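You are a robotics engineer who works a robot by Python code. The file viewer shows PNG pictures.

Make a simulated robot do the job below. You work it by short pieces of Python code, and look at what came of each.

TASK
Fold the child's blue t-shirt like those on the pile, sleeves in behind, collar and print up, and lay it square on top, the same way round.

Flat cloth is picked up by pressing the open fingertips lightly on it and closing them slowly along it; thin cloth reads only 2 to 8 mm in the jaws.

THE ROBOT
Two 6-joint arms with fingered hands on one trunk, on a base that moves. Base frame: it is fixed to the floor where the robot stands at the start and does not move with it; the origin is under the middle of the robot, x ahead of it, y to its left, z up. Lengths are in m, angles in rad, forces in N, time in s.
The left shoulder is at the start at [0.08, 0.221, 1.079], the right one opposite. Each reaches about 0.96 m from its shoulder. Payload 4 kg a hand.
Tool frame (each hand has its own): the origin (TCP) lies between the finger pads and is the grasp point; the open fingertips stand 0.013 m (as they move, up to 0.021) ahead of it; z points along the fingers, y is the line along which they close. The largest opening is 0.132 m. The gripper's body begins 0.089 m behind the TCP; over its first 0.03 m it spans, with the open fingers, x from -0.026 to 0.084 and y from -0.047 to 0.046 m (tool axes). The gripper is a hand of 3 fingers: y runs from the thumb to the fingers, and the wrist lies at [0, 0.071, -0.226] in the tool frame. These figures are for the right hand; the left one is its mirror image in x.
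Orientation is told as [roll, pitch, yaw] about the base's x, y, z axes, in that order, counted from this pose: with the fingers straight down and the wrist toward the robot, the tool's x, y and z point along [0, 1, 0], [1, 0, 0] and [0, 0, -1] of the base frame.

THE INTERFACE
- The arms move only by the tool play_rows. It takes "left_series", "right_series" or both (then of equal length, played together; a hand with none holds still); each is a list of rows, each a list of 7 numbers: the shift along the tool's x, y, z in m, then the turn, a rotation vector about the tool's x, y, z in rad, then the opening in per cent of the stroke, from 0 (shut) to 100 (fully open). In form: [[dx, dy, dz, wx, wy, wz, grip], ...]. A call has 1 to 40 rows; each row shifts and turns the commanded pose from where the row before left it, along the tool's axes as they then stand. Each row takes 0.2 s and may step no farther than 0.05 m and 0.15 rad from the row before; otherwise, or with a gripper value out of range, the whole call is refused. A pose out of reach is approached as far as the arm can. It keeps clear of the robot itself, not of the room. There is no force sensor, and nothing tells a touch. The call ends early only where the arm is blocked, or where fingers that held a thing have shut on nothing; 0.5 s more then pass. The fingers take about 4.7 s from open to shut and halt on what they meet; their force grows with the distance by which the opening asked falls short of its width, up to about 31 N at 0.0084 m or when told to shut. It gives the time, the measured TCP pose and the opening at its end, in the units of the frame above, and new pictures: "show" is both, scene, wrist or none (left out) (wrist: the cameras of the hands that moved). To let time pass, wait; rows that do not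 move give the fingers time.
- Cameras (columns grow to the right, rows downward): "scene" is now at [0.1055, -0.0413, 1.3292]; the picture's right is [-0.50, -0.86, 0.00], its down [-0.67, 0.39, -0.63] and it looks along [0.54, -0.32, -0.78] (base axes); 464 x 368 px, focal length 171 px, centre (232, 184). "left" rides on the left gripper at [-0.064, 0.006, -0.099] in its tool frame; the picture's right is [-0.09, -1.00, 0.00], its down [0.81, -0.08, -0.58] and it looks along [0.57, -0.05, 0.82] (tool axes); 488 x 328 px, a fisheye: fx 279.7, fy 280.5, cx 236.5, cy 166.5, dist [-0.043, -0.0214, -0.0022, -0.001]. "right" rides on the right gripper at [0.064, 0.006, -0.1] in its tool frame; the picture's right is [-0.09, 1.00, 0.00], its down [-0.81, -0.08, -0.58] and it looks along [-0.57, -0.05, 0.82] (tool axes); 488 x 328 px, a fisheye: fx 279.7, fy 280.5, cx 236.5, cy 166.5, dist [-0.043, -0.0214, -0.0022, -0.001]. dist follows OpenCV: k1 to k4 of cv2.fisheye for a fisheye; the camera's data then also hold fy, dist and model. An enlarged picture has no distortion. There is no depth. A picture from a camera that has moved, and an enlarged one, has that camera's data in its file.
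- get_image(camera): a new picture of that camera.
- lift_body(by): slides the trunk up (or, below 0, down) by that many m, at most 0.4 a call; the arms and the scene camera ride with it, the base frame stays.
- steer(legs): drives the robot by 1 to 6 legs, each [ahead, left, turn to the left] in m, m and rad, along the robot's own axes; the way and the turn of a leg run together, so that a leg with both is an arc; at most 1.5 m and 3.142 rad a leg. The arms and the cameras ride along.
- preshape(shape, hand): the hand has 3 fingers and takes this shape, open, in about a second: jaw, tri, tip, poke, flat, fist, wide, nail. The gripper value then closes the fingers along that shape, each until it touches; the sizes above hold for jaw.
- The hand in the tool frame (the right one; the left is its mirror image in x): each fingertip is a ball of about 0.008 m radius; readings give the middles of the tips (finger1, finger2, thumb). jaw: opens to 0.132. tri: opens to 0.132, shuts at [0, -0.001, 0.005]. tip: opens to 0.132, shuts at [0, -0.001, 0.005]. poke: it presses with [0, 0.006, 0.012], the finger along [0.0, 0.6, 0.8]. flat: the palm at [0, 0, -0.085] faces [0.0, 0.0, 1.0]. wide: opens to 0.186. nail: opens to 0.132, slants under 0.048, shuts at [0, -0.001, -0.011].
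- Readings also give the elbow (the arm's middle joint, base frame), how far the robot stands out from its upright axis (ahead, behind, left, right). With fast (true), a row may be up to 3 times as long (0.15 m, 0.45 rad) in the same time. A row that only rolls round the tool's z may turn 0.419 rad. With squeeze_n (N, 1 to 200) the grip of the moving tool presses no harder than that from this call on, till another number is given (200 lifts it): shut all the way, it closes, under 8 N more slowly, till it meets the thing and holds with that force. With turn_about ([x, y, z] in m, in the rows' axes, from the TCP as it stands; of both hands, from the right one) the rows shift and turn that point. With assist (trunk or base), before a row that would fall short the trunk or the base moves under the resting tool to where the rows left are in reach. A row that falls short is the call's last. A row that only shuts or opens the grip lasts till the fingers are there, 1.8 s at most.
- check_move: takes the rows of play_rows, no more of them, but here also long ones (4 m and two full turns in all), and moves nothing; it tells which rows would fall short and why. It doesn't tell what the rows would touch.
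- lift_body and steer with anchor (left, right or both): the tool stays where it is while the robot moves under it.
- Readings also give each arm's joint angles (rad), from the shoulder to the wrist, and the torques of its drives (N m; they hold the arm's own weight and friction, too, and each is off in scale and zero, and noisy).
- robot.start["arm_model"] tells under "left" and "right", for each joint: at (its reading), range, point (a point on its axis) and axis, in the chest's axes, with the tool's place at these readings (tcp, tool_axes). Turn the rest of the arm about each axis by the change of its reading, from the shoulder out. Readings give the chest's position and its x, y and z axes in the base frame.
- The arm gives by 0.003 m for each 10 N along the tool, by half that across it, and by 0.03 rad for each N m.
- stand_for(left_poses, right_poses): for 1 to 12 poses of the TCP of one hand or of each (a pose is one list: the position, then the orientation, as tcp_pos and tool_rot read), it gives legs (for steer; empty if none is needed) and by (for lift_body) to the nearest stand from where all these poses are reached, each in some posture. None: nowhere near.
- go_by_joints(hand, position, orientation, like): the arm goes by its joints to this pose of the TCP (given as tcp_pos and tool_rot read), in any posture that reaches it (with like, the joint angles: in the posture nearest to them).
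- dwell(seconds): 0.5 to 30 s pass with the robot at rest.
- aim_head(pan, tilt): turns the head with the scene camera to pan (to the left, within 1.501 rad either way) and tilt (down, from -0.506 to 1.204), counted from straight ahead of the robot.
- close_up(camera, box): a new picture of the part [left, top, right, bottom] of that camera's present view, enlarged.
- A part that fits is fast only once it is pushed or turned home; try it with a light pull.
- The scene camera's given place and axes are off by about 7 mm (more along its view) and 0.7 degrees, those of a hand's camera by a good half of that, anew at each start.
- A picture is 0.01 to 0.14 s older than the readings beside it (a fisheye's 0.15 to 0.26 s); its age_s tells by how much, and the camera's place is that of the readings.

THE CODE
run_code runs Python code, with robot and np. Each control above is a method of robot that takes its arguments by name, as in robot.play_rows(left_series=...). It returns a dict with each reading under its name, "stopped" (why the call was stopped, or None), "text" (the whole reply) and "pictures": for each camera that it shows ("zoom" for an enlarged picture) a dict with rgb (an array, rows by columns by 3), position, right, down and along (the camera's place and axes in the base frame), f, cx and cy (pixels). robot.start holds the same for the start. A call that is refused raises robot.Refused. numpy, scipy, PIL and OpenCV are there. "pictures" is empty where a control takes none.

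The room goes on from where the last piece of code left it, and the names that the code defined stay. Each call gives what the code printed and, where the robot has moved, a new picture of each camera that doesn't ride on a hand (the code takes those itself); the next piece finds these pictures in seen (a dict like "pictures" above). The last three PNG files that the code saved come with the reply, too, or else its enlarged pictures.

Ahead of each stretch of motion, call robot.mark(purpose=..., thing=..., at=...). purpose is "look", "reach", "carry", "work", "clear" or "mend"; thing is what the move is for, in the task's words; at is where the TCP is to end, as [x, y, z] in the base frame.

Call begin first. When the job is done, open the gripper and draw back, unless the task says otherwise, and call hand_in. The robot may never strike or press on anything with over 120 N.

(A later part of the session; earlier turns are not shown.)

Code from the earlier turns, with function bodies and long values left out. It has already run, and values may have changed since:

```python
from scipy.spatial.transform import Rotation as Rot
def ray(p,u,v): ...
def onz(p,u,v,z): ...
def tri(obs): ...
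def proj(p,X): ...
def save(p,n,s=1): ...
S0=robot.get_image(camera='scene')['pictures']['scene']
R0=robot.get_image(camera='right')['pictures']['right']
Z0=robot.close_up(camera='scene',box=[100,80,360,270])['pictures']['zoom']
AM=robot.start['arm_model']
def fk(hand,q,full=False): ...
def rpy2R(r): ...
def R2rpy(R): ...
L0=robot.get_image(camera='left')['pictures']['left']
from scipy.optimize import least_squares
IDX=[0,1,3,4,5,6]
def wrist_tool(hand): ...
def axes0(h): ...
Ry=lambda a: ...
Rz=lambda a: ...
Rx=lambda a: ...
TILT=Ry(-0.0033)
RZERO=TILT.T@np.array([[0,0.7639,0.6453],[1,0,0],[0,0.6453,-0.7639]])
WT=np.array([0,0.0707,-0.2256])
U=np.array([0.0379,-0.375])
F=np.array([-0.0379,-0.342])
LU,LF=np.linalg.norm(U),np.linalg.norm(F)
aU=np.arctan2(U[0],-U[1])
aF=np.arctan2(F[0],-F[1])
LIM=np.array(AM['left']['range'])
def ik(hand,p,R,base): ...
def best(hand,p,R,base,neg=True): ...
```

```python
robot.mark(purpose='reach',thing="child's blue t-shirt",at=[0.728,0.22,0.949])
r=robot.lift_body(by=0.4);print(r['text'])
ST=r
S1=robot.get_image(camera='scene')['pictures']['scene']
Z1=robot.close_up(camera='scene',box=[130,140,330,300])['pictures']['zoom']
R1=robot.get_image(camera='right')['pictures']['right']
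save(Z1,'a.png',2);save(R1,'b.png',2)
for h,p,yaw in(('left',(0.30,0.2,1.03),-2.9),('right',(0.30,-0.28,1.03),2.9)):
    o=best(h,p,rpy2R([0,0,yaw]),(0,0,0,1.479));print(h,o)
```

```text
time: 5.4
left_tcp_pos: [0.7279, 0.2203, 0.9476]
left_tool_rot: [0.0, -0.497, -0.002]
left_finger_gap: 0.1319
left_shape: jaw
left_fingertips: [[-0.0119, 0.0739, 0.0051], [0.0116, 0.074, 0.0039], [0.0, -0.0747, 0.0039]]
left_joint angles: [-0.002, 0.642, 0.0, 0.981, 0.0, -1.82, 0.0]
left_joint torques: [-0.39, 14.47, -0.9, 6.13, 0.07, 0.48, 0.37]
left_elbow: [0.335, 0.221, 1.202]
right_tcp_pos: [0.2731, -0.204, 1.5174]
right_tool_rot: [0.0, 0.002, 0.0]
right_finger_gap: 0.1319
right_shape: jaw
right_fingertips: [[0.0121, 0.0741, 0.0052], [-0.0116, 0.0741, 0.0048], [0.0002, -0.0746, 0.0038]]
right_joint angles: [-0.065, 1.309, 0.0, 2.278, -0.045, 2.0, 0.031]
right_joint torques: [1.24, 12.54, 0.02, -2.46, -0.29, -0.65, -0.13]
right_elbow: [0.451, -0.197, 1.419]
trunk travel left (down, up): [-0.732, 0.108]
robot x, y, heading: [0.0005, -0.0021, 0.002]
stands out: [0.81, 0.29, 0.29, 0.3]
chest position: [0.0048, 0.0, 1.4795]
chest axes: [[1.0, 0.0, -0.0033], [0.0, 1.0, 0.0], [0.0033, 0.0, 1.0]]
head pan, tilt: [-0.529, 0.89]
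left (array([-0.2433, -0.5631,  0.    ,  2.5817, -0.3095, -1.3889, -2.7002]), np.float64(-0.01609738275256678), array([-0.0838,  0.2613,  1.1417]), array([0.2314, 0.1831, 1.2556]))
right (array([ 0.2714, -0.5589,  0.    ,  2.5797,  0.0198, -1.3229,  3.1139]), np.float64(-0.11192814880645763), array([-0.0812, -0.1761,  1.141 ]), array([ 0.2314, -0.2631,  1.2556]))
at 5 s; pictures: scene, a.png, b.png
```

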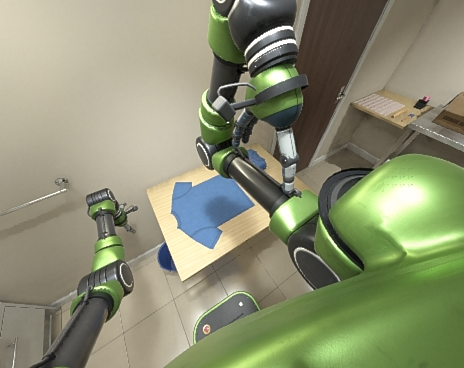

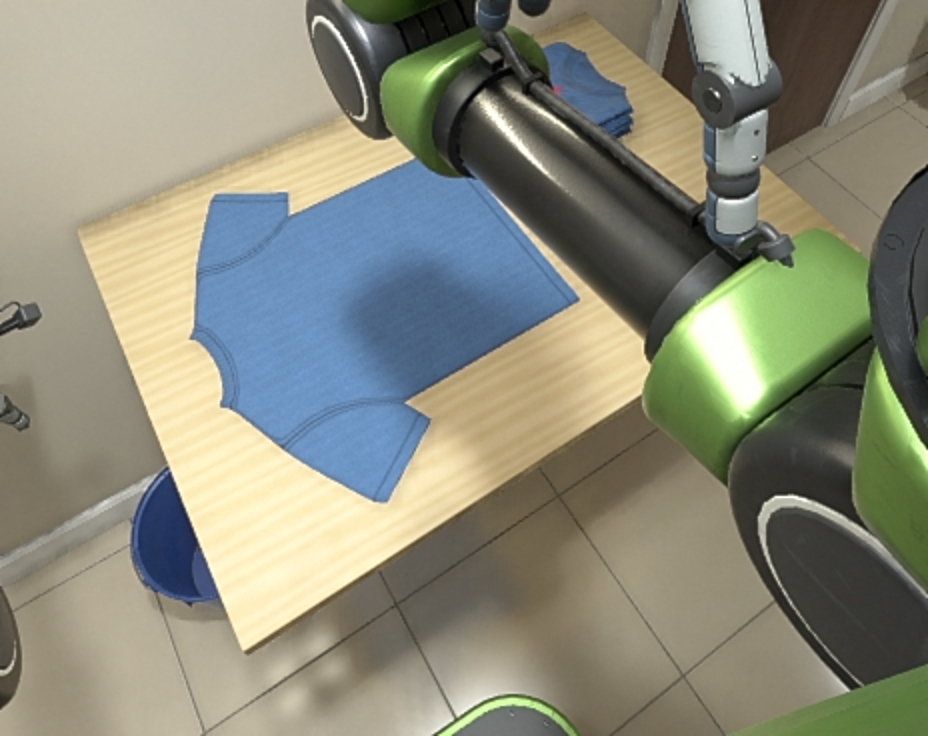

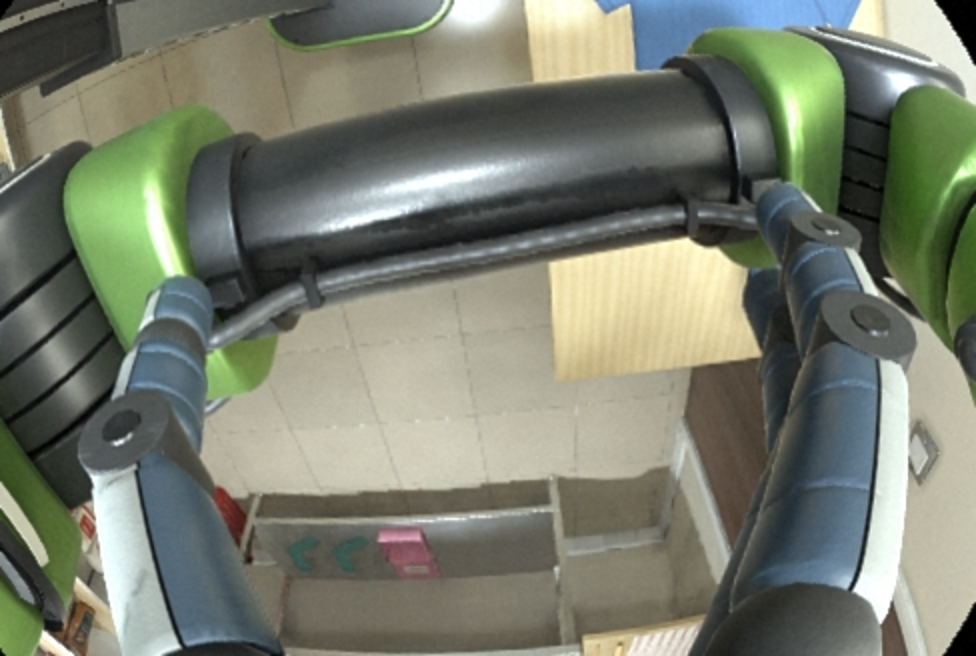

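```python
pairs=dict(nl=((86,326),(245,651)),fl=((21,118),(78,232)),collar1=((76,163),(190,338)),collar2=((90,195),(222,406)),fs_top=((95,102),(213,194)),fs_bot=((135,102),(288,193)),ns_top=((181,242),(386,502)),ns_bot=((209,201),(431,420)),hem_n=((293,146),(579,299)))
for n,(a,b) in pairs.items():
    print(n,tri([(Z0,*a),(Z1,b[0]/2,b[1]/2)]))
print(tri([(R0,294,288),(R1,278,190)]))
for n,uv in dict(pileN=(633,112),pileF=(566,43),pileNb=(632,132),fr=(584,12),armpitN=(405,402),armpitF=(288,216),shN=(283,447),shF=(197,274)).items():
    print(n,[onz(Z1,uv[0]/2,uv[1]/2,z) for z in(0.86,0.91)])
for x in(0.34,0.38):
  for h,p,yaw in(('left',(x,0.16,1.0),-2.9),('right',(x,-0.2,1.0),2.8)):
    o=best(h,p,rpy2R([0,0,yaw]),(0,0,0,1.479));print(h,o)
```

```text
nl (array([0.3401, 0.0801, 0.8526]), [0.001242155779729605, 0.0012421557797295283])
fl (array([0.9475, 0.1022, 0.8498]), [0.0004923755929300909, 0.0004923755929299954])
collar1 (array([0.7061, 0.0179, 0.8514]), [0.0007344542489302929, 0.0007344542489303018])
collar2 (array([0.6003, 0.0139, 0.8482]), [0.00037714886890857443, 0.0003771488689085599])
fs_top (array([ 0.9145, -0.0804,  0.8552]), [0.001781862170783862, 0.0017818621707838943])
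fs_bot (array([ 0.8647, -0.174 ,  0.8527]), [0.0022223429038284435, 0.002222342903828426])
ns_top (array([ 0.3988, -0.1022,  0.8573]), [0.0014066031611992328, 0.0014066031611992239])
ns_bot (array([ 0.4575, -0.1888,  0.8562]), [0.0018611514295163532, 0.0018611514295164366])
hem_n (array([ 0.5088, -0.4352,  0.8509]), [0.0018177795979043138, 0.0018177795979043914])
(array([ 0.3673, -0.7824,  0.8618]), [0.00042596448015659317, 0.0004259644801565383])
pileN [array([ 0.741 , -0.7019,  0.86  ]), array([ 0.7046, -0.6639,  0.91  ])]
pileF [array([ 0.93  , -0.7052,  0.86  ]), array([ 0.8826, -0.667 ,  0.91  ])]
pileNb [array([ 0.7073, -0.6741,  0.86  ]), array([ 0.6728, -0.6377,  0.91  ])]
fr [array([ 0.9831, -0.78  ,  0.86  ]), array([ 0.9327, -0.7375,  0.91  ])]
armpitN [array([ 0.4902, -0.174 ,  0.86  ]), array([ 0.4682, -0.1664,  0.91  ])]
armpitF [array([ 0.819 , -0.1594,  0.86  ]), array([ 0.778 , -0.1526,  0.91  ])]
shN [array([ 0.5113, -0.0298,  0.86  ]), array([ 0.4881, -0.0305,  0.91  ])]
shF [array([ 0.7885, -0.0193,  0.86  ]), array([ 0.7493, -0.0206,  0.91  ])]
left (array([-0.3847, -0.4277,  0.    ,  2.4145, -0.3921, -1.4032, -2.5667]), np.float64(0.1511170489655349), array([-0.0328,  0.2662,  1.1221]), array([0.2714, 0.1431, 1.2256]))
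right (array([-0.2254, -0.4532,  0.    ,  2.4303, -0.3597, -1.3742, -2.6144]), np.float64(0.13536137814906768), array([-0.0474, -0.2499,  1.1253]), array([ 0.2734, -0.1763,  1.2256]))
left (array([-0.3233, -0.3137,  0.    ,  2.3357, -0.3557, -1.4155, -2.6322]), np.float64(0.2299775854404853), array([0.0038, 0.2461, 1.1106]), array([0.3114, 0.1431, 1.2256]))
right (array([-0.1879, -0.3328,  0.    ,  2.3498, -0.3357, -1.4001, -2.661 ]), np.float64(0.21579929101332018), array([-0.0058, -0.237 ,  1.1122]), array([ 0.3134, -0.1763,  1.2256]))
at 5 s; pictures: none, as the robot has not moved
```

```python
def rpy(R): return [float(x) for x in R2rpy(R)]
pR=(0.38,-0.2,1.0);o=best('right',pR,rpy2R([0,0,2.85]),(0,0,0,1.479));print(o[0])
robot.mark(purpose='reach',thing="child's blue t-shirt",at=list(pR))
try:
    r=robot.go_by_joints(hand='right',position=list(pR),orientation=[0,0,2.85],like=[float(x) for x in o[0]]);print(r['text']);ST=r
except robot.Refused as e: print('refused',e)
```

```text
[-0.1748 -0.3378  0.      2.3535 -0.2987 -1.3811 -2.7155]
time: 14.6
left_tcp_pos: [0.7278, 0.2203, 0.9486]
left_tool_rot: [0.0, -0.497, -0.002]
left_finger_gap: 0.1319
left_shape: jaw
left_fingertips: [[-0.0119, 0.0739, 0.0051], [0.0116, 0.074, 0.0039], [0.0, -0.0747, 0.0039]]
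left_joint angles: [0.0, 0.646, 0.0, 0.976, 0.0, -1.819, 0.0]
left_joint torques: [-0.74, 14.61, -0.95, 6.43, 0.07, 0.58, 0.36]
left_elbow: [0.336, 0.221, 1.203]
right_tcp_pos: [0.3802, -0.1997, 1.0002]
right_tool_rot: [-0.002, 0.002, 2.845]
right_finger_gap: 0.1319
right_shape: jaw
right_fingertips: [[0.0121, 0.0741, 0.0052], [-0.0116, 0.0741, 0.0048], [0.0002, -0.0746, 0.0038]]
right_joint angles: [-0.18, -0.347, 0.0, 2.361, -0.305, -1.379, -2.705]
right_joint torques: [0.82, 1.28, -0.43, 9.6, -0.55, 0.23, -0.03]
right_elbow: [-0.011, -0.237, 1.114]
trunk travel left (down, up): [-0.732, 0.108]
robot x, y, heading: [0.0005, -0.0021, 0.002]
stands out: [0.81, 0.29, 0.29, 0.3]
chest position: [0.0032, -0.0, 1.4794]
chest axes: [[1.0, 0.0, -0.0022], [0.0, 1.0, 0.0], [0.0022, 0.0, 1.0]]
head pan, tilt: [-0.529, 0.89]
at 15 s; pictures: scene
```

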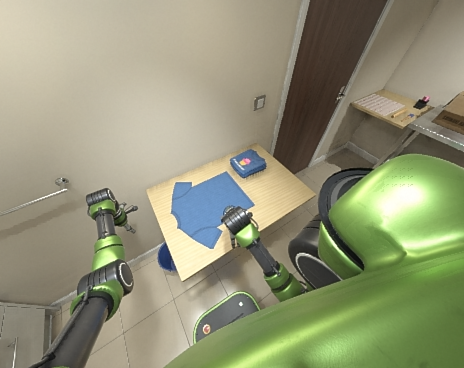

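```python
Z2=robot.close_up(camera='scene',box=[218,138,280,188])['pictures']['zoom'];save(Z2,'a.png',2.5)
Z3=robot.close_up(camera='scene',box=[160,140,300,260])['pictures']['zoom'];save(Z3,'b.png',2.5)
R2=robot.get_image(camera='right')['pictures']['right'];save(R2,'c.png',2)
```

```text
at 15 s; pictures: a.png, b.png, c.png
```

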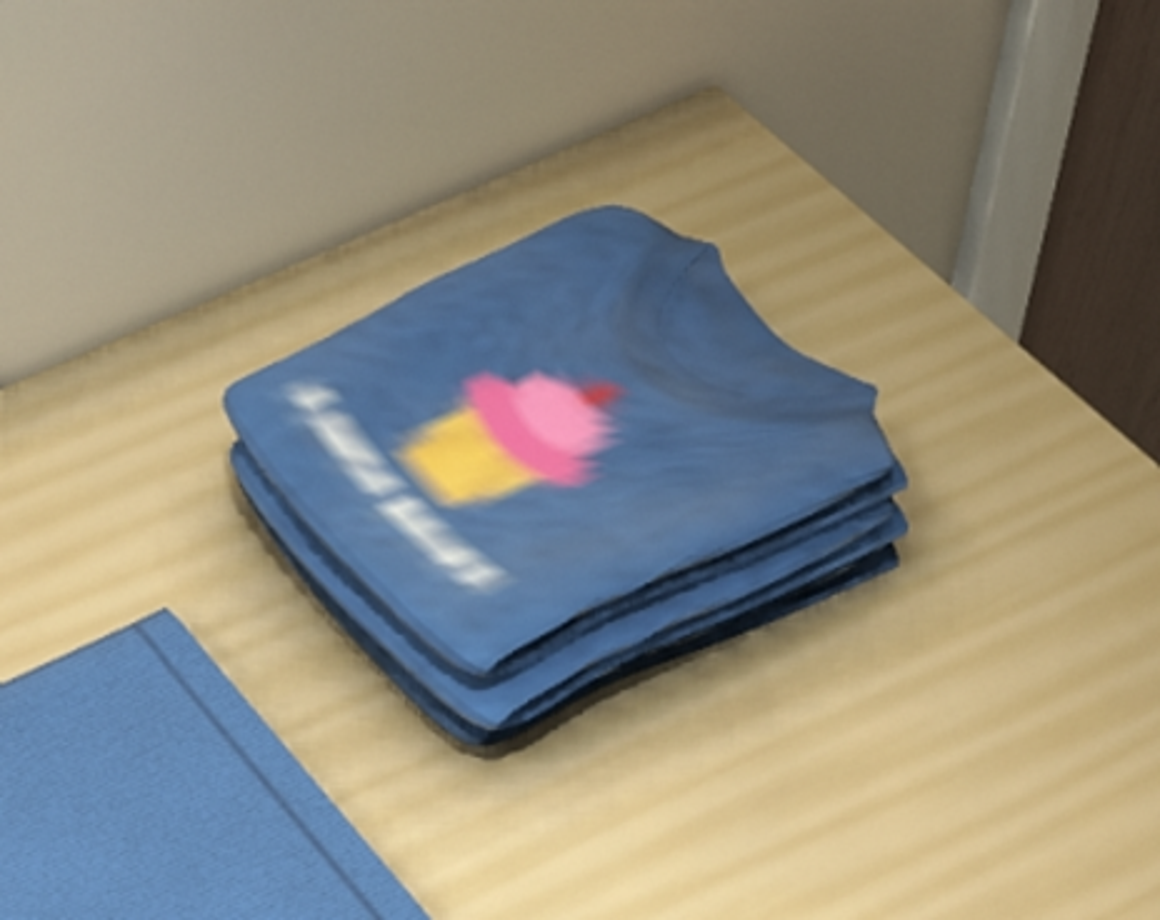

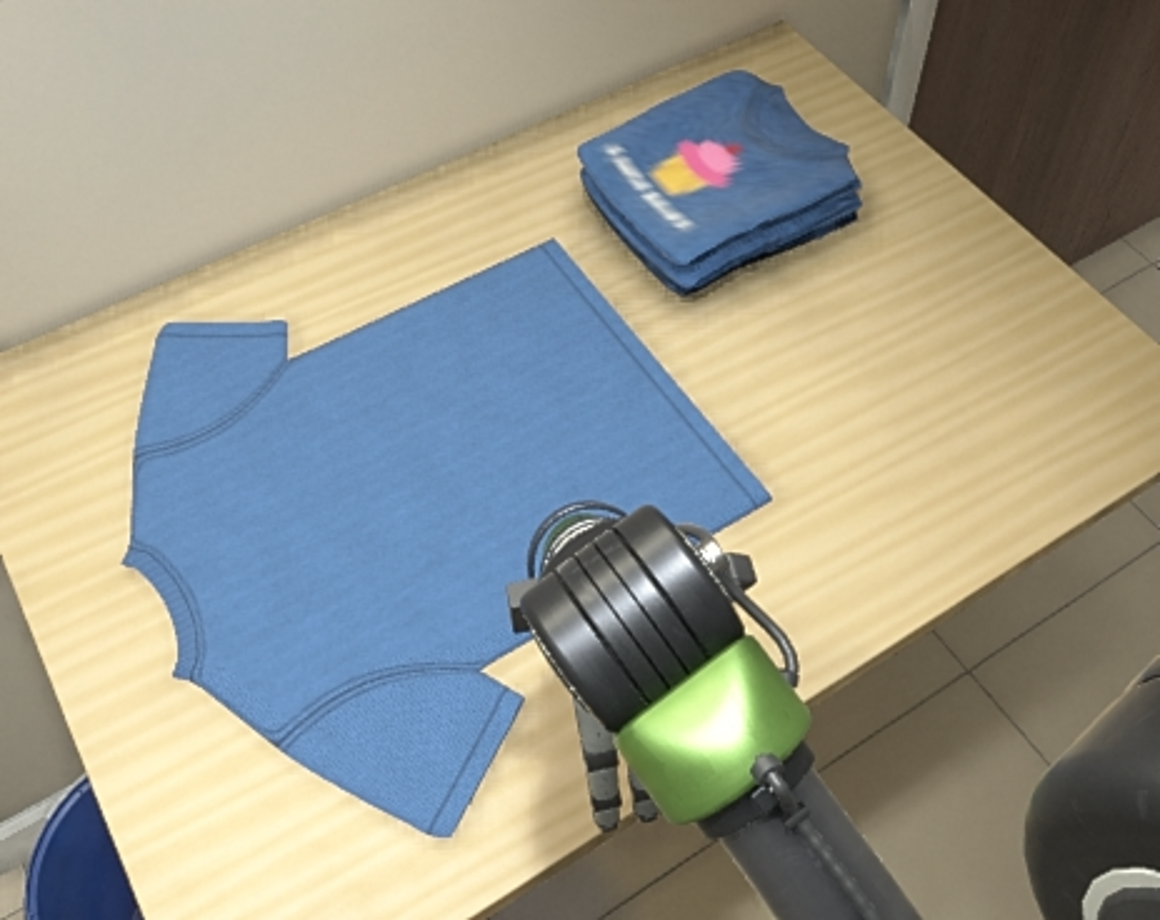

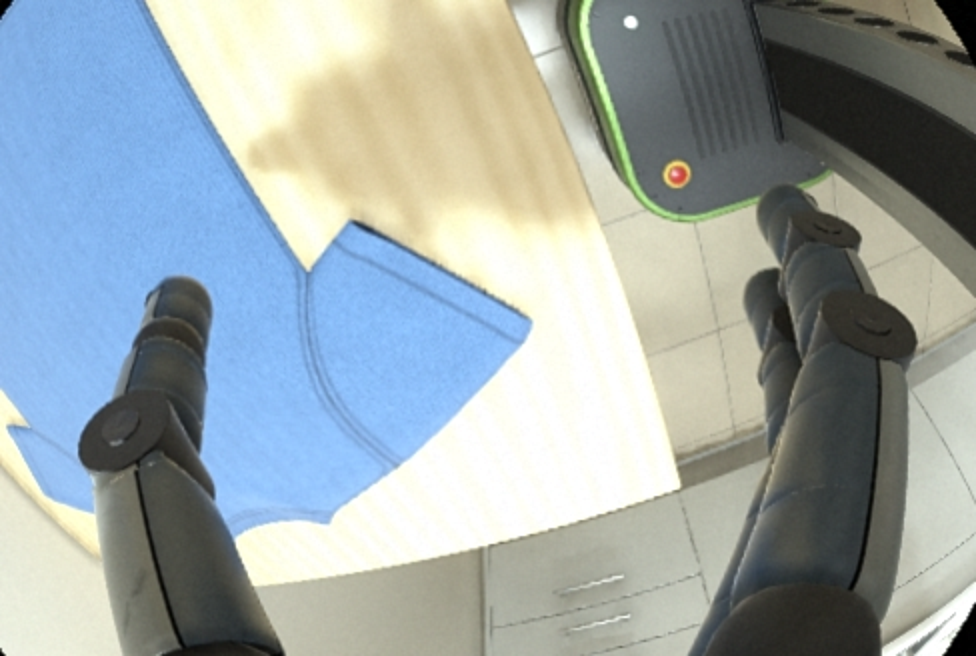

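```python
s=2.5
print(tri([(Z3,445/s,836/s),(R2,531/2,322/2),(Z0,181,242)]))
print(tri([(Z3,523/s,698/s),(R2,353/2,221/2),(Z0,209,201)]))
print(tri([(Z3,482/s,669/s),(R2,308/2,271/2)]))
print(tri([(Z3,175/s,677/s),(R2,331/2,523/2)]))
print(tri([(Z1,245/2,651/2),(R2,680/2,487/2),(Z0,86,326)]))
print('cherry',tri([(Z2,603/s,393/s),(R0,462.5-0.0,218.5)]))
zt=0.853
SH=dict(col_f=(123,563),col_n=(175,677),sh_f=(135,458),sh_n=(280,746),sl_f_top=(162,323),sl_f_bot=(287,321),pit_f=(288,360),hem_f=(553,239),hem_n=(772,498),pit_n=(482,669),sl_n_bot=(523,698),sl_n_top=(445,837),neck=(176,625))
SH={k:onz(Z3,u/s,v/s,zt) for k,(u,v) in SH.items()}
for k,v in SH.items():print(k,v)
PL=dict(foldF=(226,398),foldN=(488,672),shN=(893,463),colN=(876,388),colF=(715,245),shF=(615,206),cherry=(603,393))
for z in(0.89,0.9,0.91):
    print(z,{k:onz(Z2,u/s,v/s,z)[:2] for k,(u,v) in PL.items()})
print(onz(Z2,488/s,745/s,0.856),onz(Z2,897/s,567/s,0.853),onz(Z2,714/s,86/s,0.85))
```

```text
(array([ 0.3928, -0.1004,  0.8667]), [0.003347157009826768, 0.0037774199011591323, 0.0008580155011290639])
(array([ 0.4501, -0.1859,  0.8666]), [0.003867307517941669, 0.003575857174911811, 0.0020690508093421127])
(array([ 0.4826, -0.1726,  0.8683]), [0.0032138010519964983, 0.0032138010519962884])
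(array([0.5872, 0.0152, 0.8648]), [0.003017967861136966, 0.0030179678611372317])
(array([0.3353, 0.0778, 0.8628]), [0.0025899824124386143, 0.0018754794984276494, 0.0010699587647214652])
cherry (array([ 0.8453, -0.6211,  0.8639]), [0.0075842662519773965, 0.007584266251977353])
col_f [0.7047 0.0188 0.853 ]
col_n [0.5971 0.0151 0.853 ]
sh_f [ 0.7922 -0.0187  0.853 ]
sh_n [ 0.5124 -0.0304  0.853 ]
sl_f_top [ 0.9164 -0.0827  0.853 ]
sl_f_bot [ 0.8641 -0.1768  0.853 ]
pit_f [ 0.8236 -0.1615  0.853 ]
hem_f [ 0.8331 -0.4229  0.853 ]
hem_n [ 0.5058 -0.4362  0.853 ]
pit_n [ 0.4929 -0.1757  0.853 ]
sl_n_bot [ 0.4591 -0.1906  0.853 ]
sl_n_top [ 0.4004 -0.101   0.853 ]
neck [0.6355 0.0012 0.853 ]
0.89 {'foldF': array([ 0.8887, -0.4815]), 'foldN': array([ 0.7181, -0.4919]), 'shN': array([ 0.7305, -0.6824]), 'colN': array([ 0.7669, -0.702 ]), 'colF': array([ 0.8672, -0.6969]), 'shF': array([ 0.9076, -0.6756]), 'cherry': array([ 0.8178, -0.6089])}
0.9 {'foldF': array([ 0.8794, -0.4763]), 'foldN': array([ 0.7108, -0.4865]), 'shN': array([ 0.723 , -0.6747]), 'colN': array([ 0.759 , -0.6941]), 'colF': array([ 0.8581, -0.6891]), 'shF': array([ 0.898, -0.668]), 'cherry': array([ 0.8093, -0.6022])}
0.91 {'foldF': array([ 0.8701, -0.471 ]), 'foldN': array([ 0.7035, -0.4811]), 'shN': array([ 0.7156, -0.6671]), 'colN': array([ 0.7512, -0.6862]), 'colF': array([ 0.849 , -0.6813]), 'shF': array([ 0.8884, -0.6605]), 'cherry': array([ 0.8008, -0.5954])}
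[ 0.7128 -0.4907  0.856 ] [ 0.7117 -0.6771  0.853 ] [ 0.9916 -0.7901  0.85  ]
at 15 s; pictures: none, as the robot has not moved
```

```python
def mg(h,p,R,b):
    o=best(h,p,R,b)
    if o is None: return ' --- '
    m=np.minimum(o[0]-LIM[:,0],LIM[:,1]-o[0]);m[2]=9
    return '%5.2f(j%d)'%(m.min(),m.argmin()+1)
for b in((0.12,-0.27,0,1.479),(0.15,-0.27,0,1.479),(0.18,-0.27,0,1.479),(0.15,-0.33,0,1.479)):
    print(b)
    for h,yaw,ps in(('left',-2.95,[(0.42,-0.11,0.96),(0.42,-0.11,0.875),(0.48,-0.11,1.0),(0.57,-0.11,1.03),(0.72,-0.11,0.89),(0.88,-0.09,0.875)]),('right',2.95,[(0.52,-0.41,0.96),(0.52,-0.41,0.875),(0.64,-0.41,0.89),(0.81,-0.41,0.875)])):
        print(h,[mg(h,p,rpy2R([0,0,yaw]),b) for p in ps], best(h,ps[-1],rpy2R([0,0,yaw]),b)[0] if best(h,ps[-1],rpy2R([0,0,yaw]),b) else None)
```

```text
(0.12, -0.27, 0, 1.479)
left [' 0.19(j4)', ' 0.43(j4)', ' 0.19(j4)', ' 0.22(j7)', ' 0.28(j7)', ' 0.21(j4)'] [-0.0885  0.9008  0.      0.246  -0.3807 -0.4987 -2.5867]
right [' 0.38(j4)', ' 0.50(j7)', ' 0.36(j7)', ' 0.35(j7)'] [-0.1724  0.4959  0.      0.9905 -0.3107 -0.8458 -2.6478]
(0.15, -0.27, 0, 1.479)
left [' 0.15(j4)', ' 0.40(j4)', ' 0.13(j4)', ' 0.24(j7)', ' 0.28(j7)', ' 0.29(j7)'] [-0.0931  0.641   0.      0.7437 -0.2755 -0.7258 -2.7127]
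right [' 0.32(j4)', ' 0.55(j7)', ' 0.38(j7)', ' 0.34(j7)'] [-0.1823  0.3938  0.      1.1513 -0.3032 -0.9049 -2.6586]
(0.18, -0.27, 0, 1.479)
left [' 0.12(j4)', ' 0.37(j4)', ' 0.08(j4)', ' 0.18(j4)', ' 0.29(j7)', ' 0.26(j7)'] [-0.0981  0.5128  0.      0.9628 -0.2551 -0.8148 -2.74  ]
right [' 0.26(j4)', ' 0.50(j4)', ' 0.40(j7)', ' 0.34(j7)'] [-0.1934  0.3019  0.      1.2871 -0.3013 -0.9501 -2.6617]
(0.15, -0.33, 0, 1.479)
left [' 0.12(j4)', ' 0.29(j7)', ' 0.10(j4)', ' 0.07(j7)', ' 0.12(j7)', ' 0.14(j7)'] [ 0.0099  0.6288  0.      0.7654 -0.1787 -0.7121 -2.8658]
right [' 0.38(j4)', ' 0.61(j4)', ' 0.54(j7)', ' 0.49(j7)'] [-0.2931  0.4411  0.      1.0782 -0.3866 -0.9179 -2.5158]
at 15 s; pictures: none, as the robot has not moved
```

```python
def pose(h,st=None):
    st=st or ST
    return np.array(st[h+'_tcp_pos'],float),rpy2R(st[h+'_tool_rot'])
def base(st=None):
    st=st or ST;b=st['robot x, y, heading'];return (b[0],b[1],b[2],st['chest position'][2])
def rows_from(p0,R0_,poses,grips):
    rows=[];p,R=np.array(p0,float),R0_
    for (q,Q),g in zip(poses,grips):
        d=R.T@(np.array(q)-p);w=Rot.from_matrix(R.T@Q).as_rotvec()
        rows.append([float(x) for x in (*d,*w,g)]);p,R=np.array(q,float),Q
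    return rows
def stepmax(rows):
    a=np.array(rows);return np.linalg.norm(a[:,:3],axis=1).max(),np.linalg.norm(a[:,3:6],axis=1).max()
def ease(n):
    t=np.arange(1,n+1)/n;return 0.5*t+0.5*(t*t*(3-2*t))
def lin(p0,R0_,p1,R1_,n,e=True):
    w=Rot.from_matrix(R0_.T@R1_).as_rotvec();ts=ease(n) if e else np.arange(1,n+1)/n
    return [(np.array(p0)+(np.array(p1)-np.array(p0))*t,R0_@Rot.from_rotvec(w*t).as_matrix()) for t in ts]
def fkw(h,q,st=None):
    st=st or ST;C=np.array(st['chest axes']).T;p,R=fk(h,q);return np.array(st['chest position'])+C@p,C@R
def jpath(h,p1,R1_,n,bump=0.0,st=None):
    p0,R0_=pose(h,st);q0=np.array((st or ST)[h+'_joint angles']);q1=best(h,p1,R1_,base(st))[0]
    a,A=fkw(h,q0,st);b,B=fkw(h,q1,st);out=[]
    w0=Rot.from_matrix(A.T@R0_).as_rotvec();w1=Rot.from_matrix(B.T@R1_).as_rotvec()
    for t in ease(n):
        p,R=fkw(h,q0+(q1-q0)*t,st)
        out.append((p+(p0-a)*(1-t)+(np.array(p1)-b)*t+np.array([0,0,bump*np.sin(np.pi*t)]),R@Rot.from_rotvec(w0*(1-t)+w1*t).as_matrix()))
    return out
YL,YR=-3.0,3.0
RL,RR=rpy2R([0,0,YL]),rpy2R([0,0,YR])
n=24
PLs=jpath('left',(0.275,0.16,0.955),RL,n,0.02)
PRs=lin(*pose('right'),(0.37,-0.14,0.97),RR,n)
G0=34
gl=np.linspace(100,G0,n+1)[1:]
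rl=rows_from(*pose('left'),PLs,gl);rr=rows_from(*pose('right'),PRs,gl)
print(stepmax(rl),stepmax(rr));print(np.array([p for p,_ in PLs]))
print([mg('left',p,R,base()) for p,R in PLs])
print(robot.check_move(left_series=rl,right_series=rr)['text'])
```

```text
(np.float64(0.03087563628049321), np.float64(0.16010791117028453)) (np.float64(0.00351994570170439), np.float64(0.00806293969645805))
[[0.7231 0.2099 0.9442]
 [0.7165 0.1975 0.9393]
 [0.7077 0.1835 0.9342]
 [0.6963 0.1684 0.929 ]
 [0.682  0.1525 0.9239]
 [0.6648 0.1366 0.9191]
 [0.6445 0.1211 0.9147]
 [0.6213 0.1068 0.9108]
 [0.5954 0.0942 0.9073]
 [0.5674 0.0838 0.9045]
 [0.5378 0.076  0.9023]
 [0.5073 0.0712 0.9008]
 [0.4767 0.0696 0.9002]
 [0.4468 0.0709 0.9005]
 [0.4182 0.0751 0.9019]
 [0.3916 0.0817 0.9044]
 [0.3675 0.0903 0.9081]
 [0.346  0.1004 0.913 ]
 [0.3275 0.1112 0.919 ]
 [0.3119 0.1224 0.9258]
 [0.2991 0.1332 0.9332]
 [0.2889 0.1434 0.9408]
 [0.2809 0.1524 0.9482]
 [0.275  0.16   0.955 ]]
[' 0.21(j6)', ' 0.22(j6)', ' 0.23(j6)', ' 0.25(j6)', ' 0.27(j6)', ' 0.29(j6)', ' 0.31(j6)', ' 0.33(j6)', ' 0.36(j6)', ' 0.39(j6)', ' 0.42(j6)', ' 0.45(j6)', ' 0.49(j6)', ' 0.52(j6)', ' 0.56(j6)', ' 0.54(j4)', ' 0.48(j4)', ' 0.42(j4)', ' 0.37(j4)', ' 0.32(j4)', ' 0.27(j4)', ' 0.23(j4)', ' 0.19(j4)', ' 0.16(j4)']
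every row is in reach
left fingertips at the last pose, as now bent (base frame): [[0.199, 0.161, 0.95], [0.203, 0.137, 0.95], [0.349, 0.17, 0.951]]
right fingertips at the last pose, as now bent (base frame): [[0.295, -0.142, 0.965], [0.298, -0.118, 0.965], [0.444, -0.151, 0.965]]
at 15 s; pictures: scene
```

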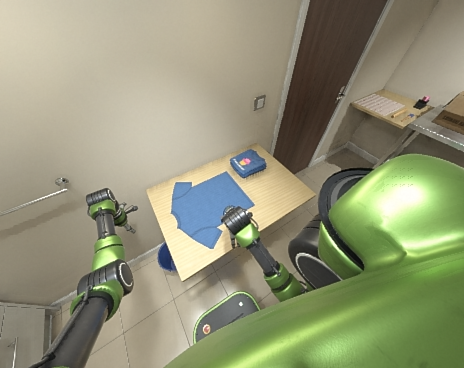

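```python
n=28;G0=30
PLs=jpath('left',(0.275,0.16,0.955),RL,n,0.075)
PRs=lin(*pose('right'),(0.37,-0.14,0.965),RR,n)
gl=np.linspace(100,G0,n+1)[1:]
rl=rows_from(*pose('left'),PLs,gl);rr=rows_from(*pose('right'),PRs,gl)
print(stepmax(rl),stepmax(rr),min(p[2] for p,_ in PLs))
c=robot.check_move(left_series=rl,right_series=rr)['text'];print(c)
assert 'every row is in reach' in c
robot.mark(purpose='reach',thing="child's blue t-shirt",at=[0.275,0.16,0.955])
ST=robot.play_rows(left_series=rl,right_series=rr);print(ST['stopped'],ST['left_tcp_pos'],ST['left_tool_rot'],ST['right_tcp_pos'],ST['stands out'])
L3=robot.get_image(camera='left')['pictures']['left'];R3=robot.get_image(camera='right')['pictures']['right']
Z4=robot.close_up(camera='scene',box=[140,140,300,290])['pictures']['zoom']
assert ST['stopped'] is None and ST['left_tcp_pos'][2]>0.94
robot.mark(purpose='reach',thing="child's blue t-shirt",at=[0.435,-0.11,0.955])
ST=robot.steer(legs=[[0.16,-0.268,0]]);print(ST['text'])
L4=robot.get_image(camera='left')['pictures']['left'];R4=robot.get_image(camera='right')['pictures']['right']
save(L4,'a.png',2);save(R4,'b.png',2);save(Z4,'c.png',2)
```

```text
(np.float64(0.026450903862171367), np.float64(0.13726975814793027)) (np.float64(0.003124094408597664), np.float64(0.006913641314150306)) 0.9455086545680932
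every row is in reach
left fingertips at the last pose, as now bent (base frame): [[0.199, 0.161, 0.949], [0.203, 0.137, 0.949], [0.349, 0.17, 0.951]]
right fingertips at the last pose, as now bent (base frame): [[0.294, -0.142, 0.96], [0.298, -0.119, 0.96], [0.444, -0.151, 0.961]]
None [0.2753, 0.1594, 0.9543] [0.004, 0.003, -2.995] [0.3688, -0.1407, 0.9652] [0.44, 0.29, 0.39, 0.33]
time: 23.2
left_tcp_pos: [0.435, -0.1059, 0.9543]
left_tool_rot: [0.005, 0.003, -2.998]
left_finger_gap: 0.0394
left_shape: jaw
left_fingertips: [[-0.0115, 0.0276, 0.0053], [0.0128, 0.0283, 0.0053], [0.0003, -0.0293, 0.0033]]
left_joint angles: [-0.518, -0.663, 0.0, 2.4, -0.442, -1.187, -2.424]
left_joint torques: [-0.78, -3.97, -0.81, 6.48, -0.29, 0.99, 0.29]
left_elbow: [0.068, 0.054, 1.16]
right_tcp_pos: [0.5273, -0.4069, 0.9661]
right_tool_rot: [0.005, -0.003, 2.997]
right_finger_gap: 0.04
right_shape: jaw
right_fingertips: [[0.0119, 0.028, 0.0054], [-0.0123, 0.0281, 0.0044], [0.0009, -0.0302, 0.0039]]
right_joint angles: [-0.391, -0.365, 0.0, 2.267, -0.346, -1.299, -2.621]
right_joint torques: [1.45, 1.47, 0.09, 9.28, -0.57, 0.32, -0.15]
right_elbow: [0.149, -0.525, 1.116]
trunk travel left (down, up): [-0.732, 0.108]
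robot x, y, heading: [0.1615, -0.2658, -0.005]
stands out: [0.44, 0.29, 0.4, 0.32]
chest position: [0.1591, -0.2633, 1.4794]
chest axes: [[1.0, -0.0046, 0.001], [0.0046, 1.0, -0.0023], [-0.001, 0.0023, 1.0]]
head pan, tilt: [-0.529, 0.89]
at 23 s; pictures: scene, a.png, b.png, c.png
```

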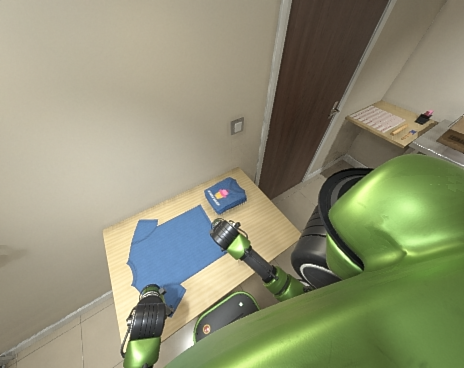

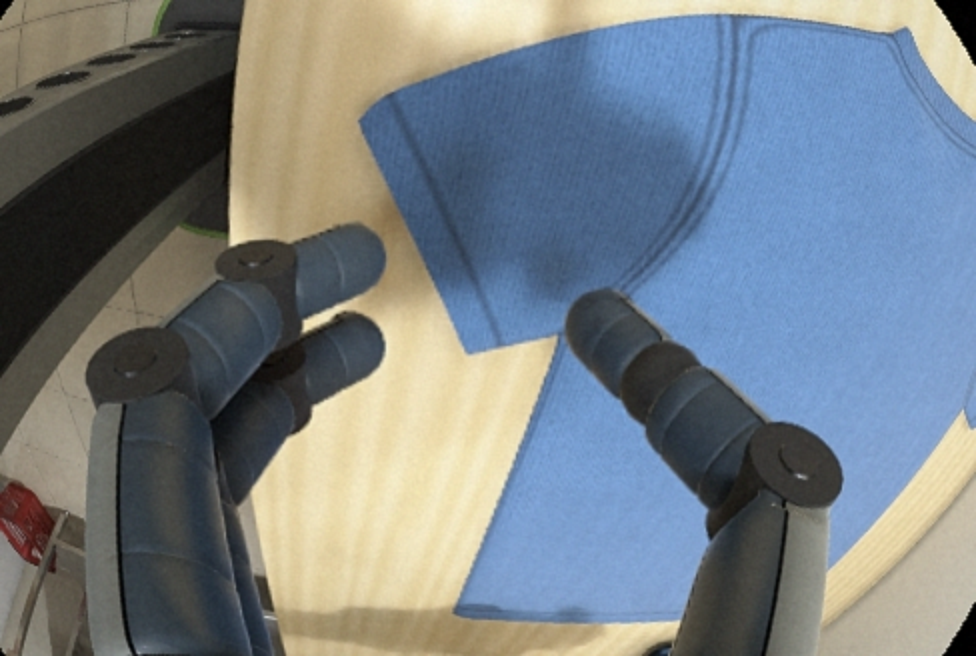

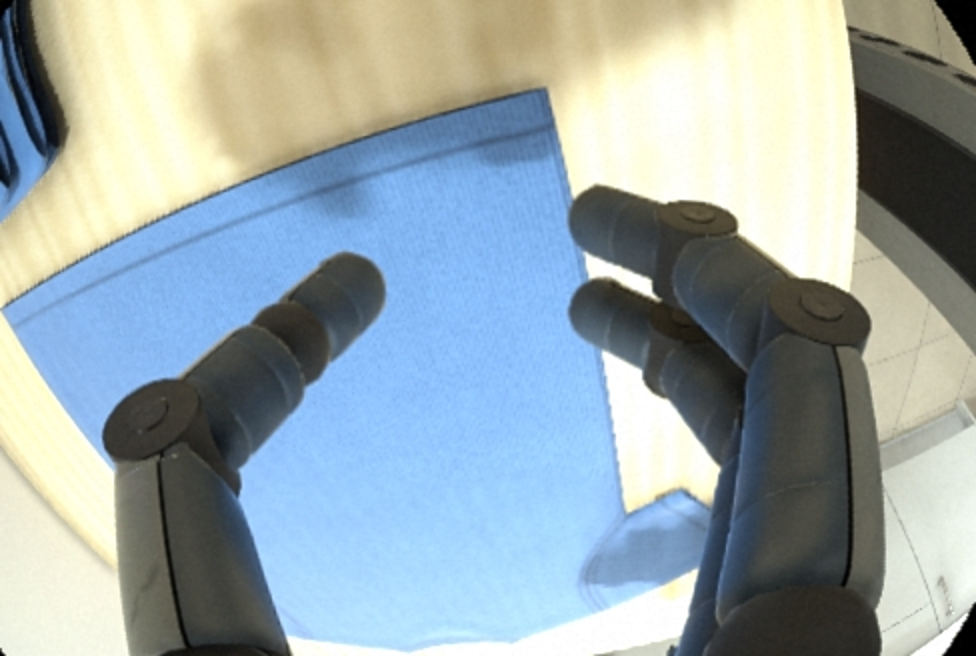

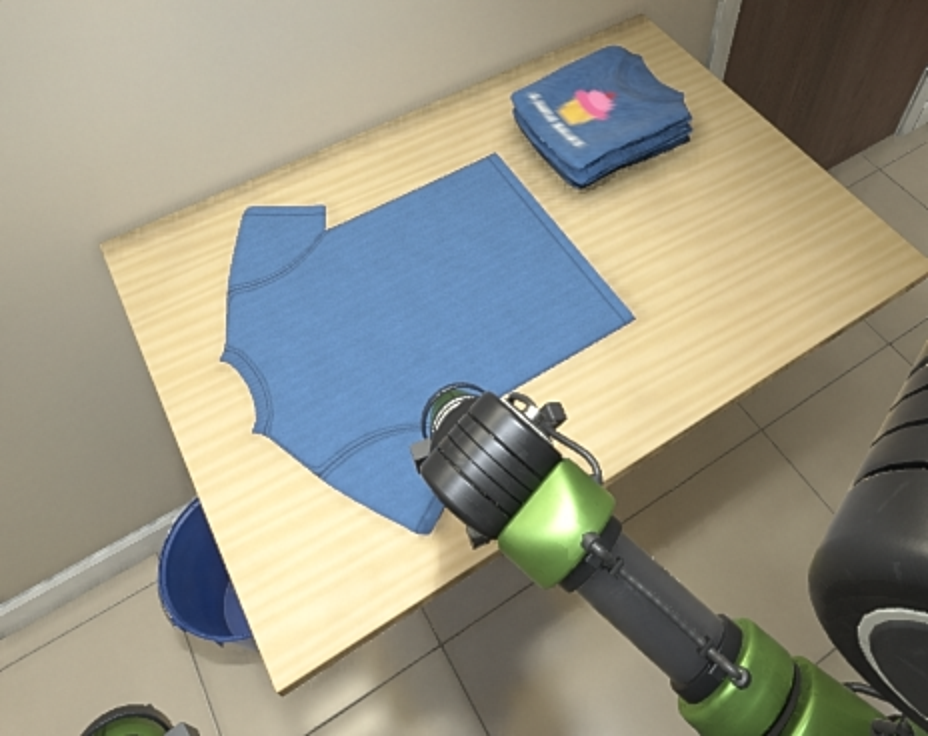

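```python
Z5=robot.close_up(camera='scene',box=[95,160,275,320])['pictures']['zoom']
save(L3,'a.png',2);save(R3,'b.png',2);save(Z5,'c.png',2)
r=robot.get_image(camera='left');print(r.keys());L5=r['pictures']['left'];print(L5['position'],L4['position'],L5['along'],L4['along'])
R5=robot.get_image(camera='right')['pictures']['right'];print(R5['position'],R4['position'])
print(np.abs(L5['rgb'].astype(int)-L4['rgb']).mean(),np.abs(R5['rgb'].astype(int)-R4['rgb']).mean())
```

```text
dict_keys(['stopped', 'text', 'taken', 'pictures'])
[ 0.4194 -0.0432  1.0543] [ 0.4194 -0.0432  1.0543] [ 0.1381 -0.5621 -0.8154] [ 0.1381 -0.5621 -0.8154]
[ 0.5128 -0.469   1.0666] [ 0.5128 -0.469   1.0666]
10.461823603891776 1.7982848527255764
at 23 s; pictures: a.png, b.png, c.png
```

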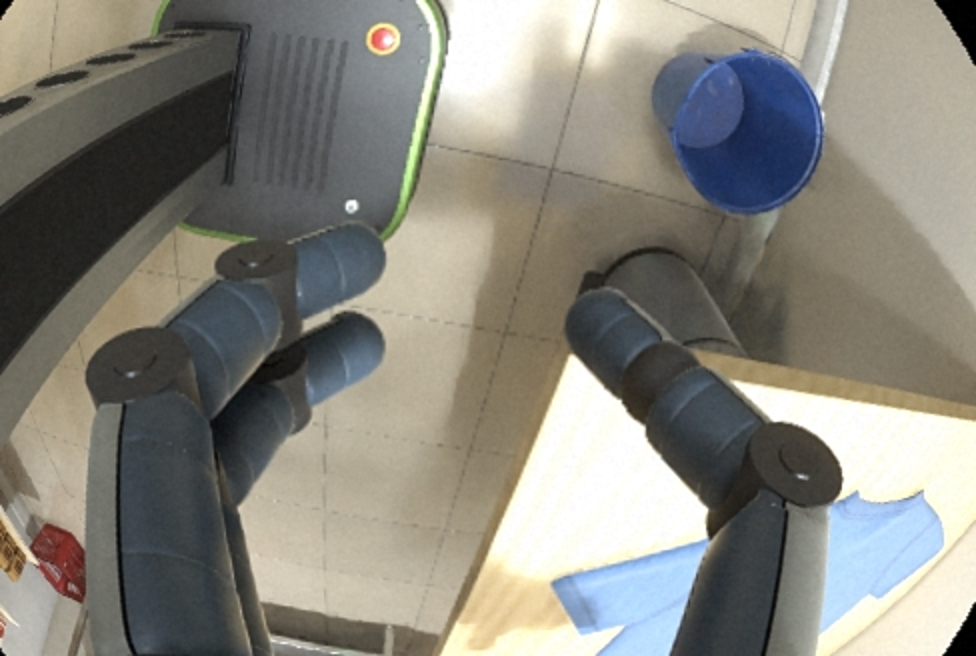

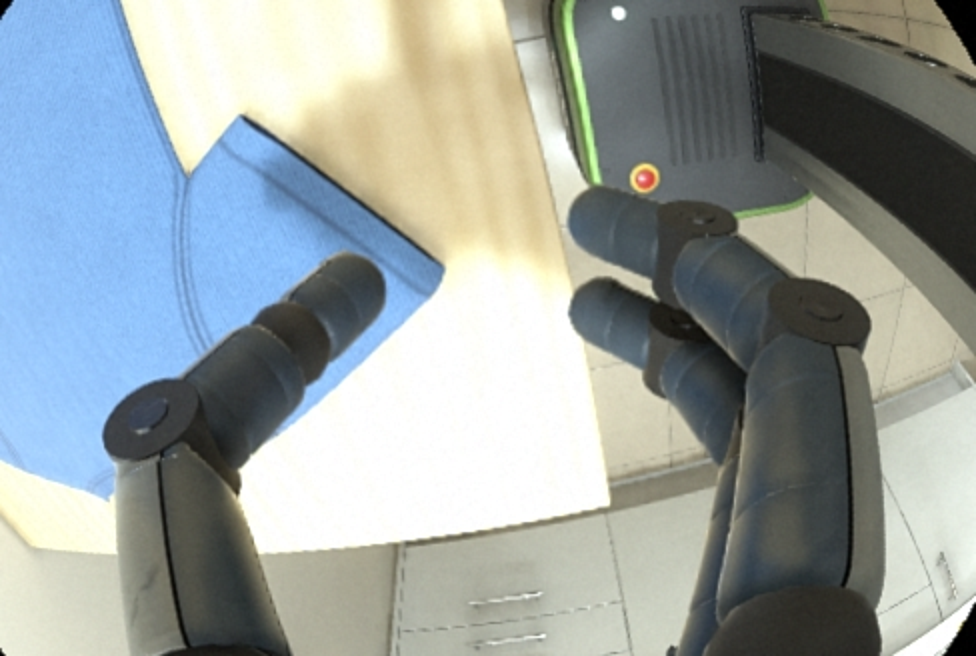

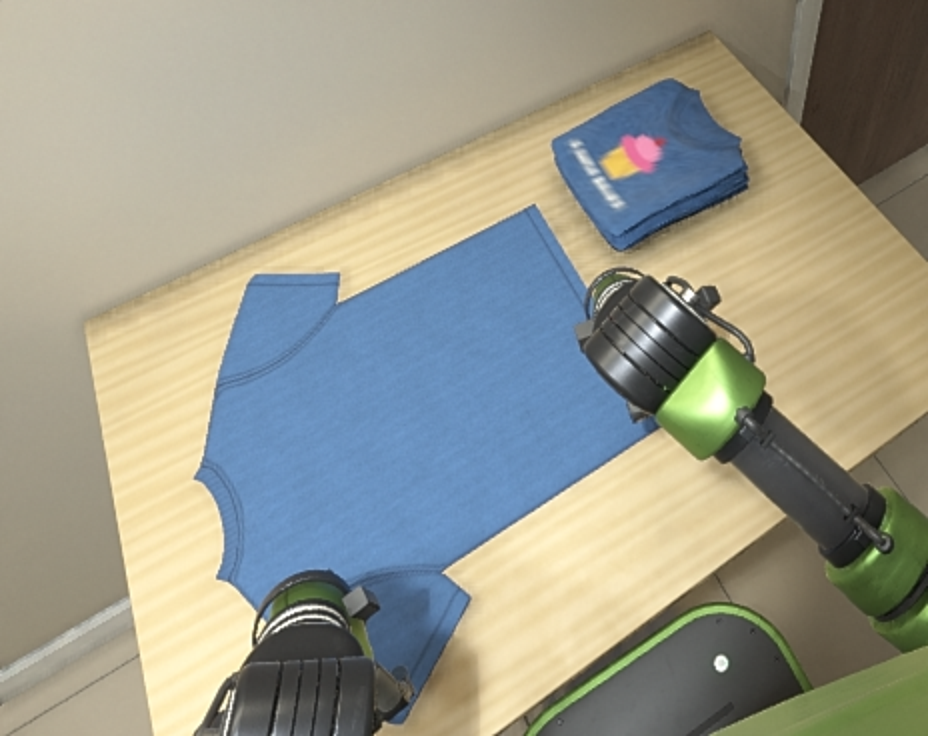

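```python
save(L5,'a.png',2);save(R5,'b.png',2)
```

```text
at 23 s; pictures: a.png, b.png
```

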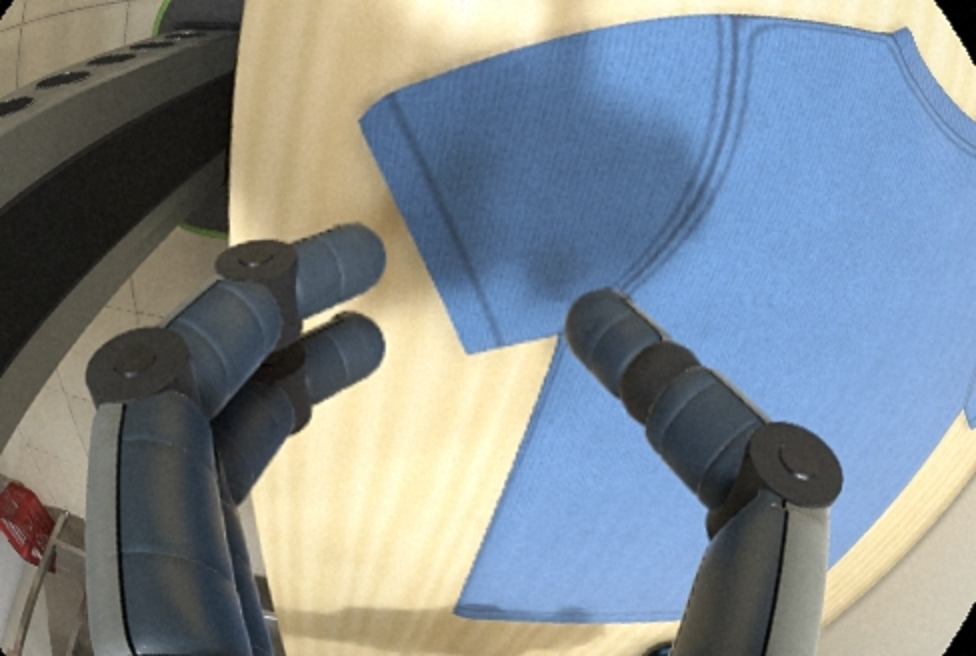

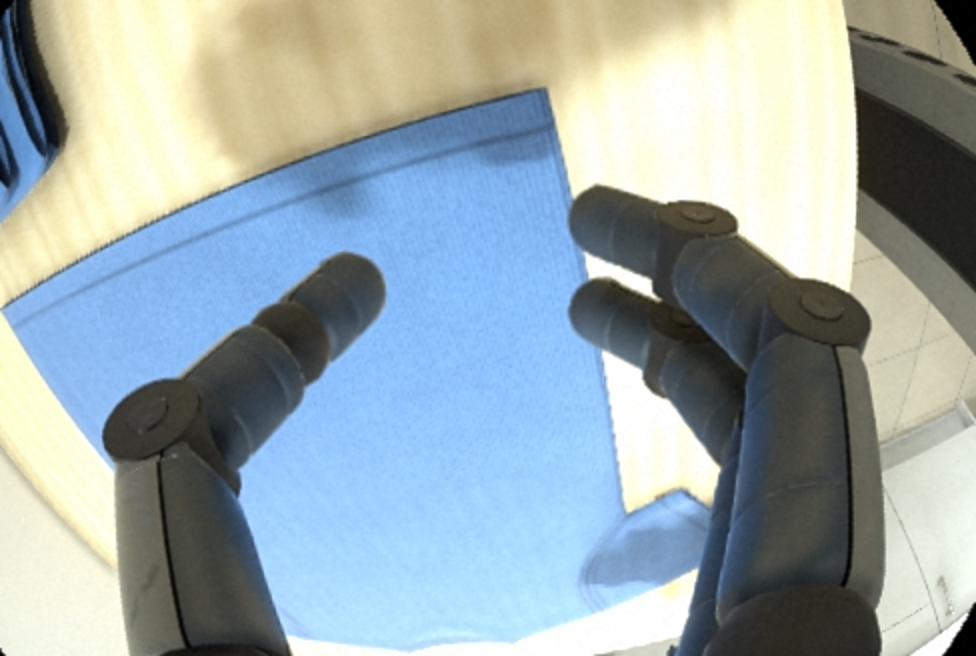

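```python
def o_(p,cam,s,**k): return [(p,cam,n,(u+0.5)/s-0.5,(v+0.5)/s-0.5) for n,(u,v) in k.items()]
OB=[]
OB+=o_(Z0,'scene',1,nl=(86,326),fl=(21,118),nr=(445,127),col_f=(76,163),col_n=(90,195),sl_f_top=(95,102),sl_f_bot=(135,102),sl_n_top=(180,242),sl_n_bot=(209,201),hem_n=(293,146))
OB+=o_(Z3,'scene',2.5,col_f=(123,563),col_n=(175,677),sh_f=(135,458),sh_n=(280,746),sl_f_top=(162,323),sl_f_bot=(287,321),pit_f=(288,360),hem_f=(553,239),hem_n=(772,498),pit_n=(482,669),sl_n_bot=(523,698),sl_n_top=(447,837))
OB+=o_(Z1,'scene',2,nl=(245,651),fl=(78,232))
OB+=o_(Z5,'scene',2,col_f=(194,477),col_n=(218,578),sl_f_top=(253,275),sl_f_bot=(339,272),pit_f=(338,303),hem_f=(535,205),pit_n=(442,571),sl_n_bot=(470,598),fl=(84,324))
OB+=o_(R0,'right',1,nr=(294,288));OB+=o_(R1,'right',1,nr=(278,190))
OB+=o_(R2,'right',2,sl_n_top=(532,321),sl_n_bot=(353,221),pit_n=(308,271),col_n=(331,523),nl=(680,487),sh_n=(399,466))
OB+=o_(R3,'right',2,sl_n_top=(445,267),sl_n_bot=(243,115),pit_n=(189,174),nl=(609,505),fl=(33,547))
OB+=o_(R5,'right',2,hem_n=(547,88),pit_n=(625,513),sl_n_bot=(682,489))
OB+=o_(L3,'left',2,sl_n_top=(551,582),sl_n_bot=(581,635),col_n=(857,491),col_f=(923,490),sl_f_bot=(879,599))
OB+=o_(L5,'left',2,sl_n_top=(359,122),sl_n_bot=(468,354),pit_n=(559,335),hem_n=(453,614),col_n=(908,27),sh_n=(735,15))
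# fingertips in the hand cameras
def tipsw(h,st):
    p,R=pose(h,st);return [p+R@np.array(t) for t in st[h+'_fingertips']]
tl=tipsw('left',ST);tr=tipsw('right',ST)
print(proj(L5,tl)*2+.5,proj(R5,tr)*2+.5)
def corr(p,c):
    A=np.stack([p['right'],p['down'],p['along']],1)
    q=dict(p);q['position']=np.array(p['position'])+A@c[:3];A2=A@Rot.from_rotvec(c[3:]).as_matrix()
    q['right'],q['down'],q['along']=A2.T;return q
names=sorted({o[2] for o in OB});cams=['scene','left','right']
X0={n:onz(o[0],o[3],o[4],0.86) for o in OB for n in [o[2]]}
def unpack(x):
    C={c:x[6*i:6*i+6] for i,c in enumerate(cams)};zs=x[18];dz=x[19]
    P={n:np.array([*x[20+2*i:22+2*i],zs-(dz if n in('nl','fl','nr') else 0)]) for i,n in enumerate(names)}
    return C,P,zs
def res(x):
    C,P,zs=unpack(x);r=[]
    for p,c,n,u,v in OB: r+=list((proj(corr(p,C[c]),P[n])[0]-[u,v])/0.7)
    r+=list(C['scene']/[.005,.005,.008,.008,.008,.008])
    for c in('left','right'): r+=list(C[c]/[.003,.003,.004,.005,.005,.005])
    r.append((x[19]-0.002)/0.001)
    return np.array(r)
x0=np.r_[np.zeros(18),0.86,0.002,np.concatenate([X0[n][:2] for n in names])]
sol=least_squares(res,x0,loss='soft_l1');CAL,SP,zs=unpack(sol.x)
cov=np.linalg.inv(sol.jac.T@sol.jac);print('z',zs,np.sqrt(cov[18,18]),'rms',np.sqrt(np.mean(res(sol.x)**2)));print(CAL)
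for n in names:print(n,SP[n])
print(proj(corr(L5,CAL['left']),tl)*2+.5,proj(corr(R5,CAL['right']),tr)*2+.5)
rr_=res(sol.x)[:2*len(OB)].reshape(-1,2)
print([(o[1],o[2],e.round(1)) for o,e in zip(OB,rr_) if np.abs(e).max()>1.8])
```

```text
[[349.6503 240.5352]
 [349.315  333.8857]
 [603.569  312.7514]] [[601.0196 238.7946]
 [599.4338 334.5195]
 [340.8535 307.6955]]
z 0.8642999758161801 0.0033654193063195562 rms 0.8090628914545854
{'scene': array([ 0.0018,  0.0009, -0.0156, -0.0002, -0.0042,  0.0044]), 'left': array([ 0.0004, -0.0017,  0.0042, -0.0019, -0.0005, -0.0022]), 'right': array([-0.0015,  0.0041, -0.0003, -0.0043,  0.0006,  0.0003])}
col_f [0.6999 0.0265 0.8643]
col_n [0.5917 0.0235 0.8643]
fl [0.9457 0.1108 0.8616]
hem_f [ 0.8263 -0.4149  0.8643]
hem_n [ 0.4968 -0.426   0.8643]
nl [0.3359 0.0882 0.8616]
nr [ 0.3666 -0.7946  0.8616]
pit_f [ 0.8191 -0.1544  0.8643]
pit_n [ 0.4863 -0.1668  0.8643]
sh_f [ 0.7876 -0.0104  0.8643]
sh_n [ 0.5078 -0.0204  0.8643]
sl_f_bot [ 0.8595 -0.168   0.8643]
sl_f_top [ 0.9118 -0.0744  0.8643]
sl_n_bot [ 0.4516 -0.182   0.8643]
sl_n_top [ 0.3928 -0.0956  0.8643]
[[343.613  244.354 ]
 [343.9071 340.2513]
 [606.5429 319.3325]] [[606.6655 218.0309]
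 [605.0837 314.5034]
 [347.5799 287.1169]]
[('scene', 'nl', array([-0.5, -2.6])), ('scene', 'col_f', array([-2.4,  0.3])), ('scene', 'col_n', array([-3.6, -0.1])), ('scene', 'sl_n_top', array([1.8, 0.4])), ('right', 'nl', array([ 1.9, -0.6])), ('left', 'pit_n', array([-0.3,  2.5]))]
at 23 s; pictures: none, as the robot has not moved
```

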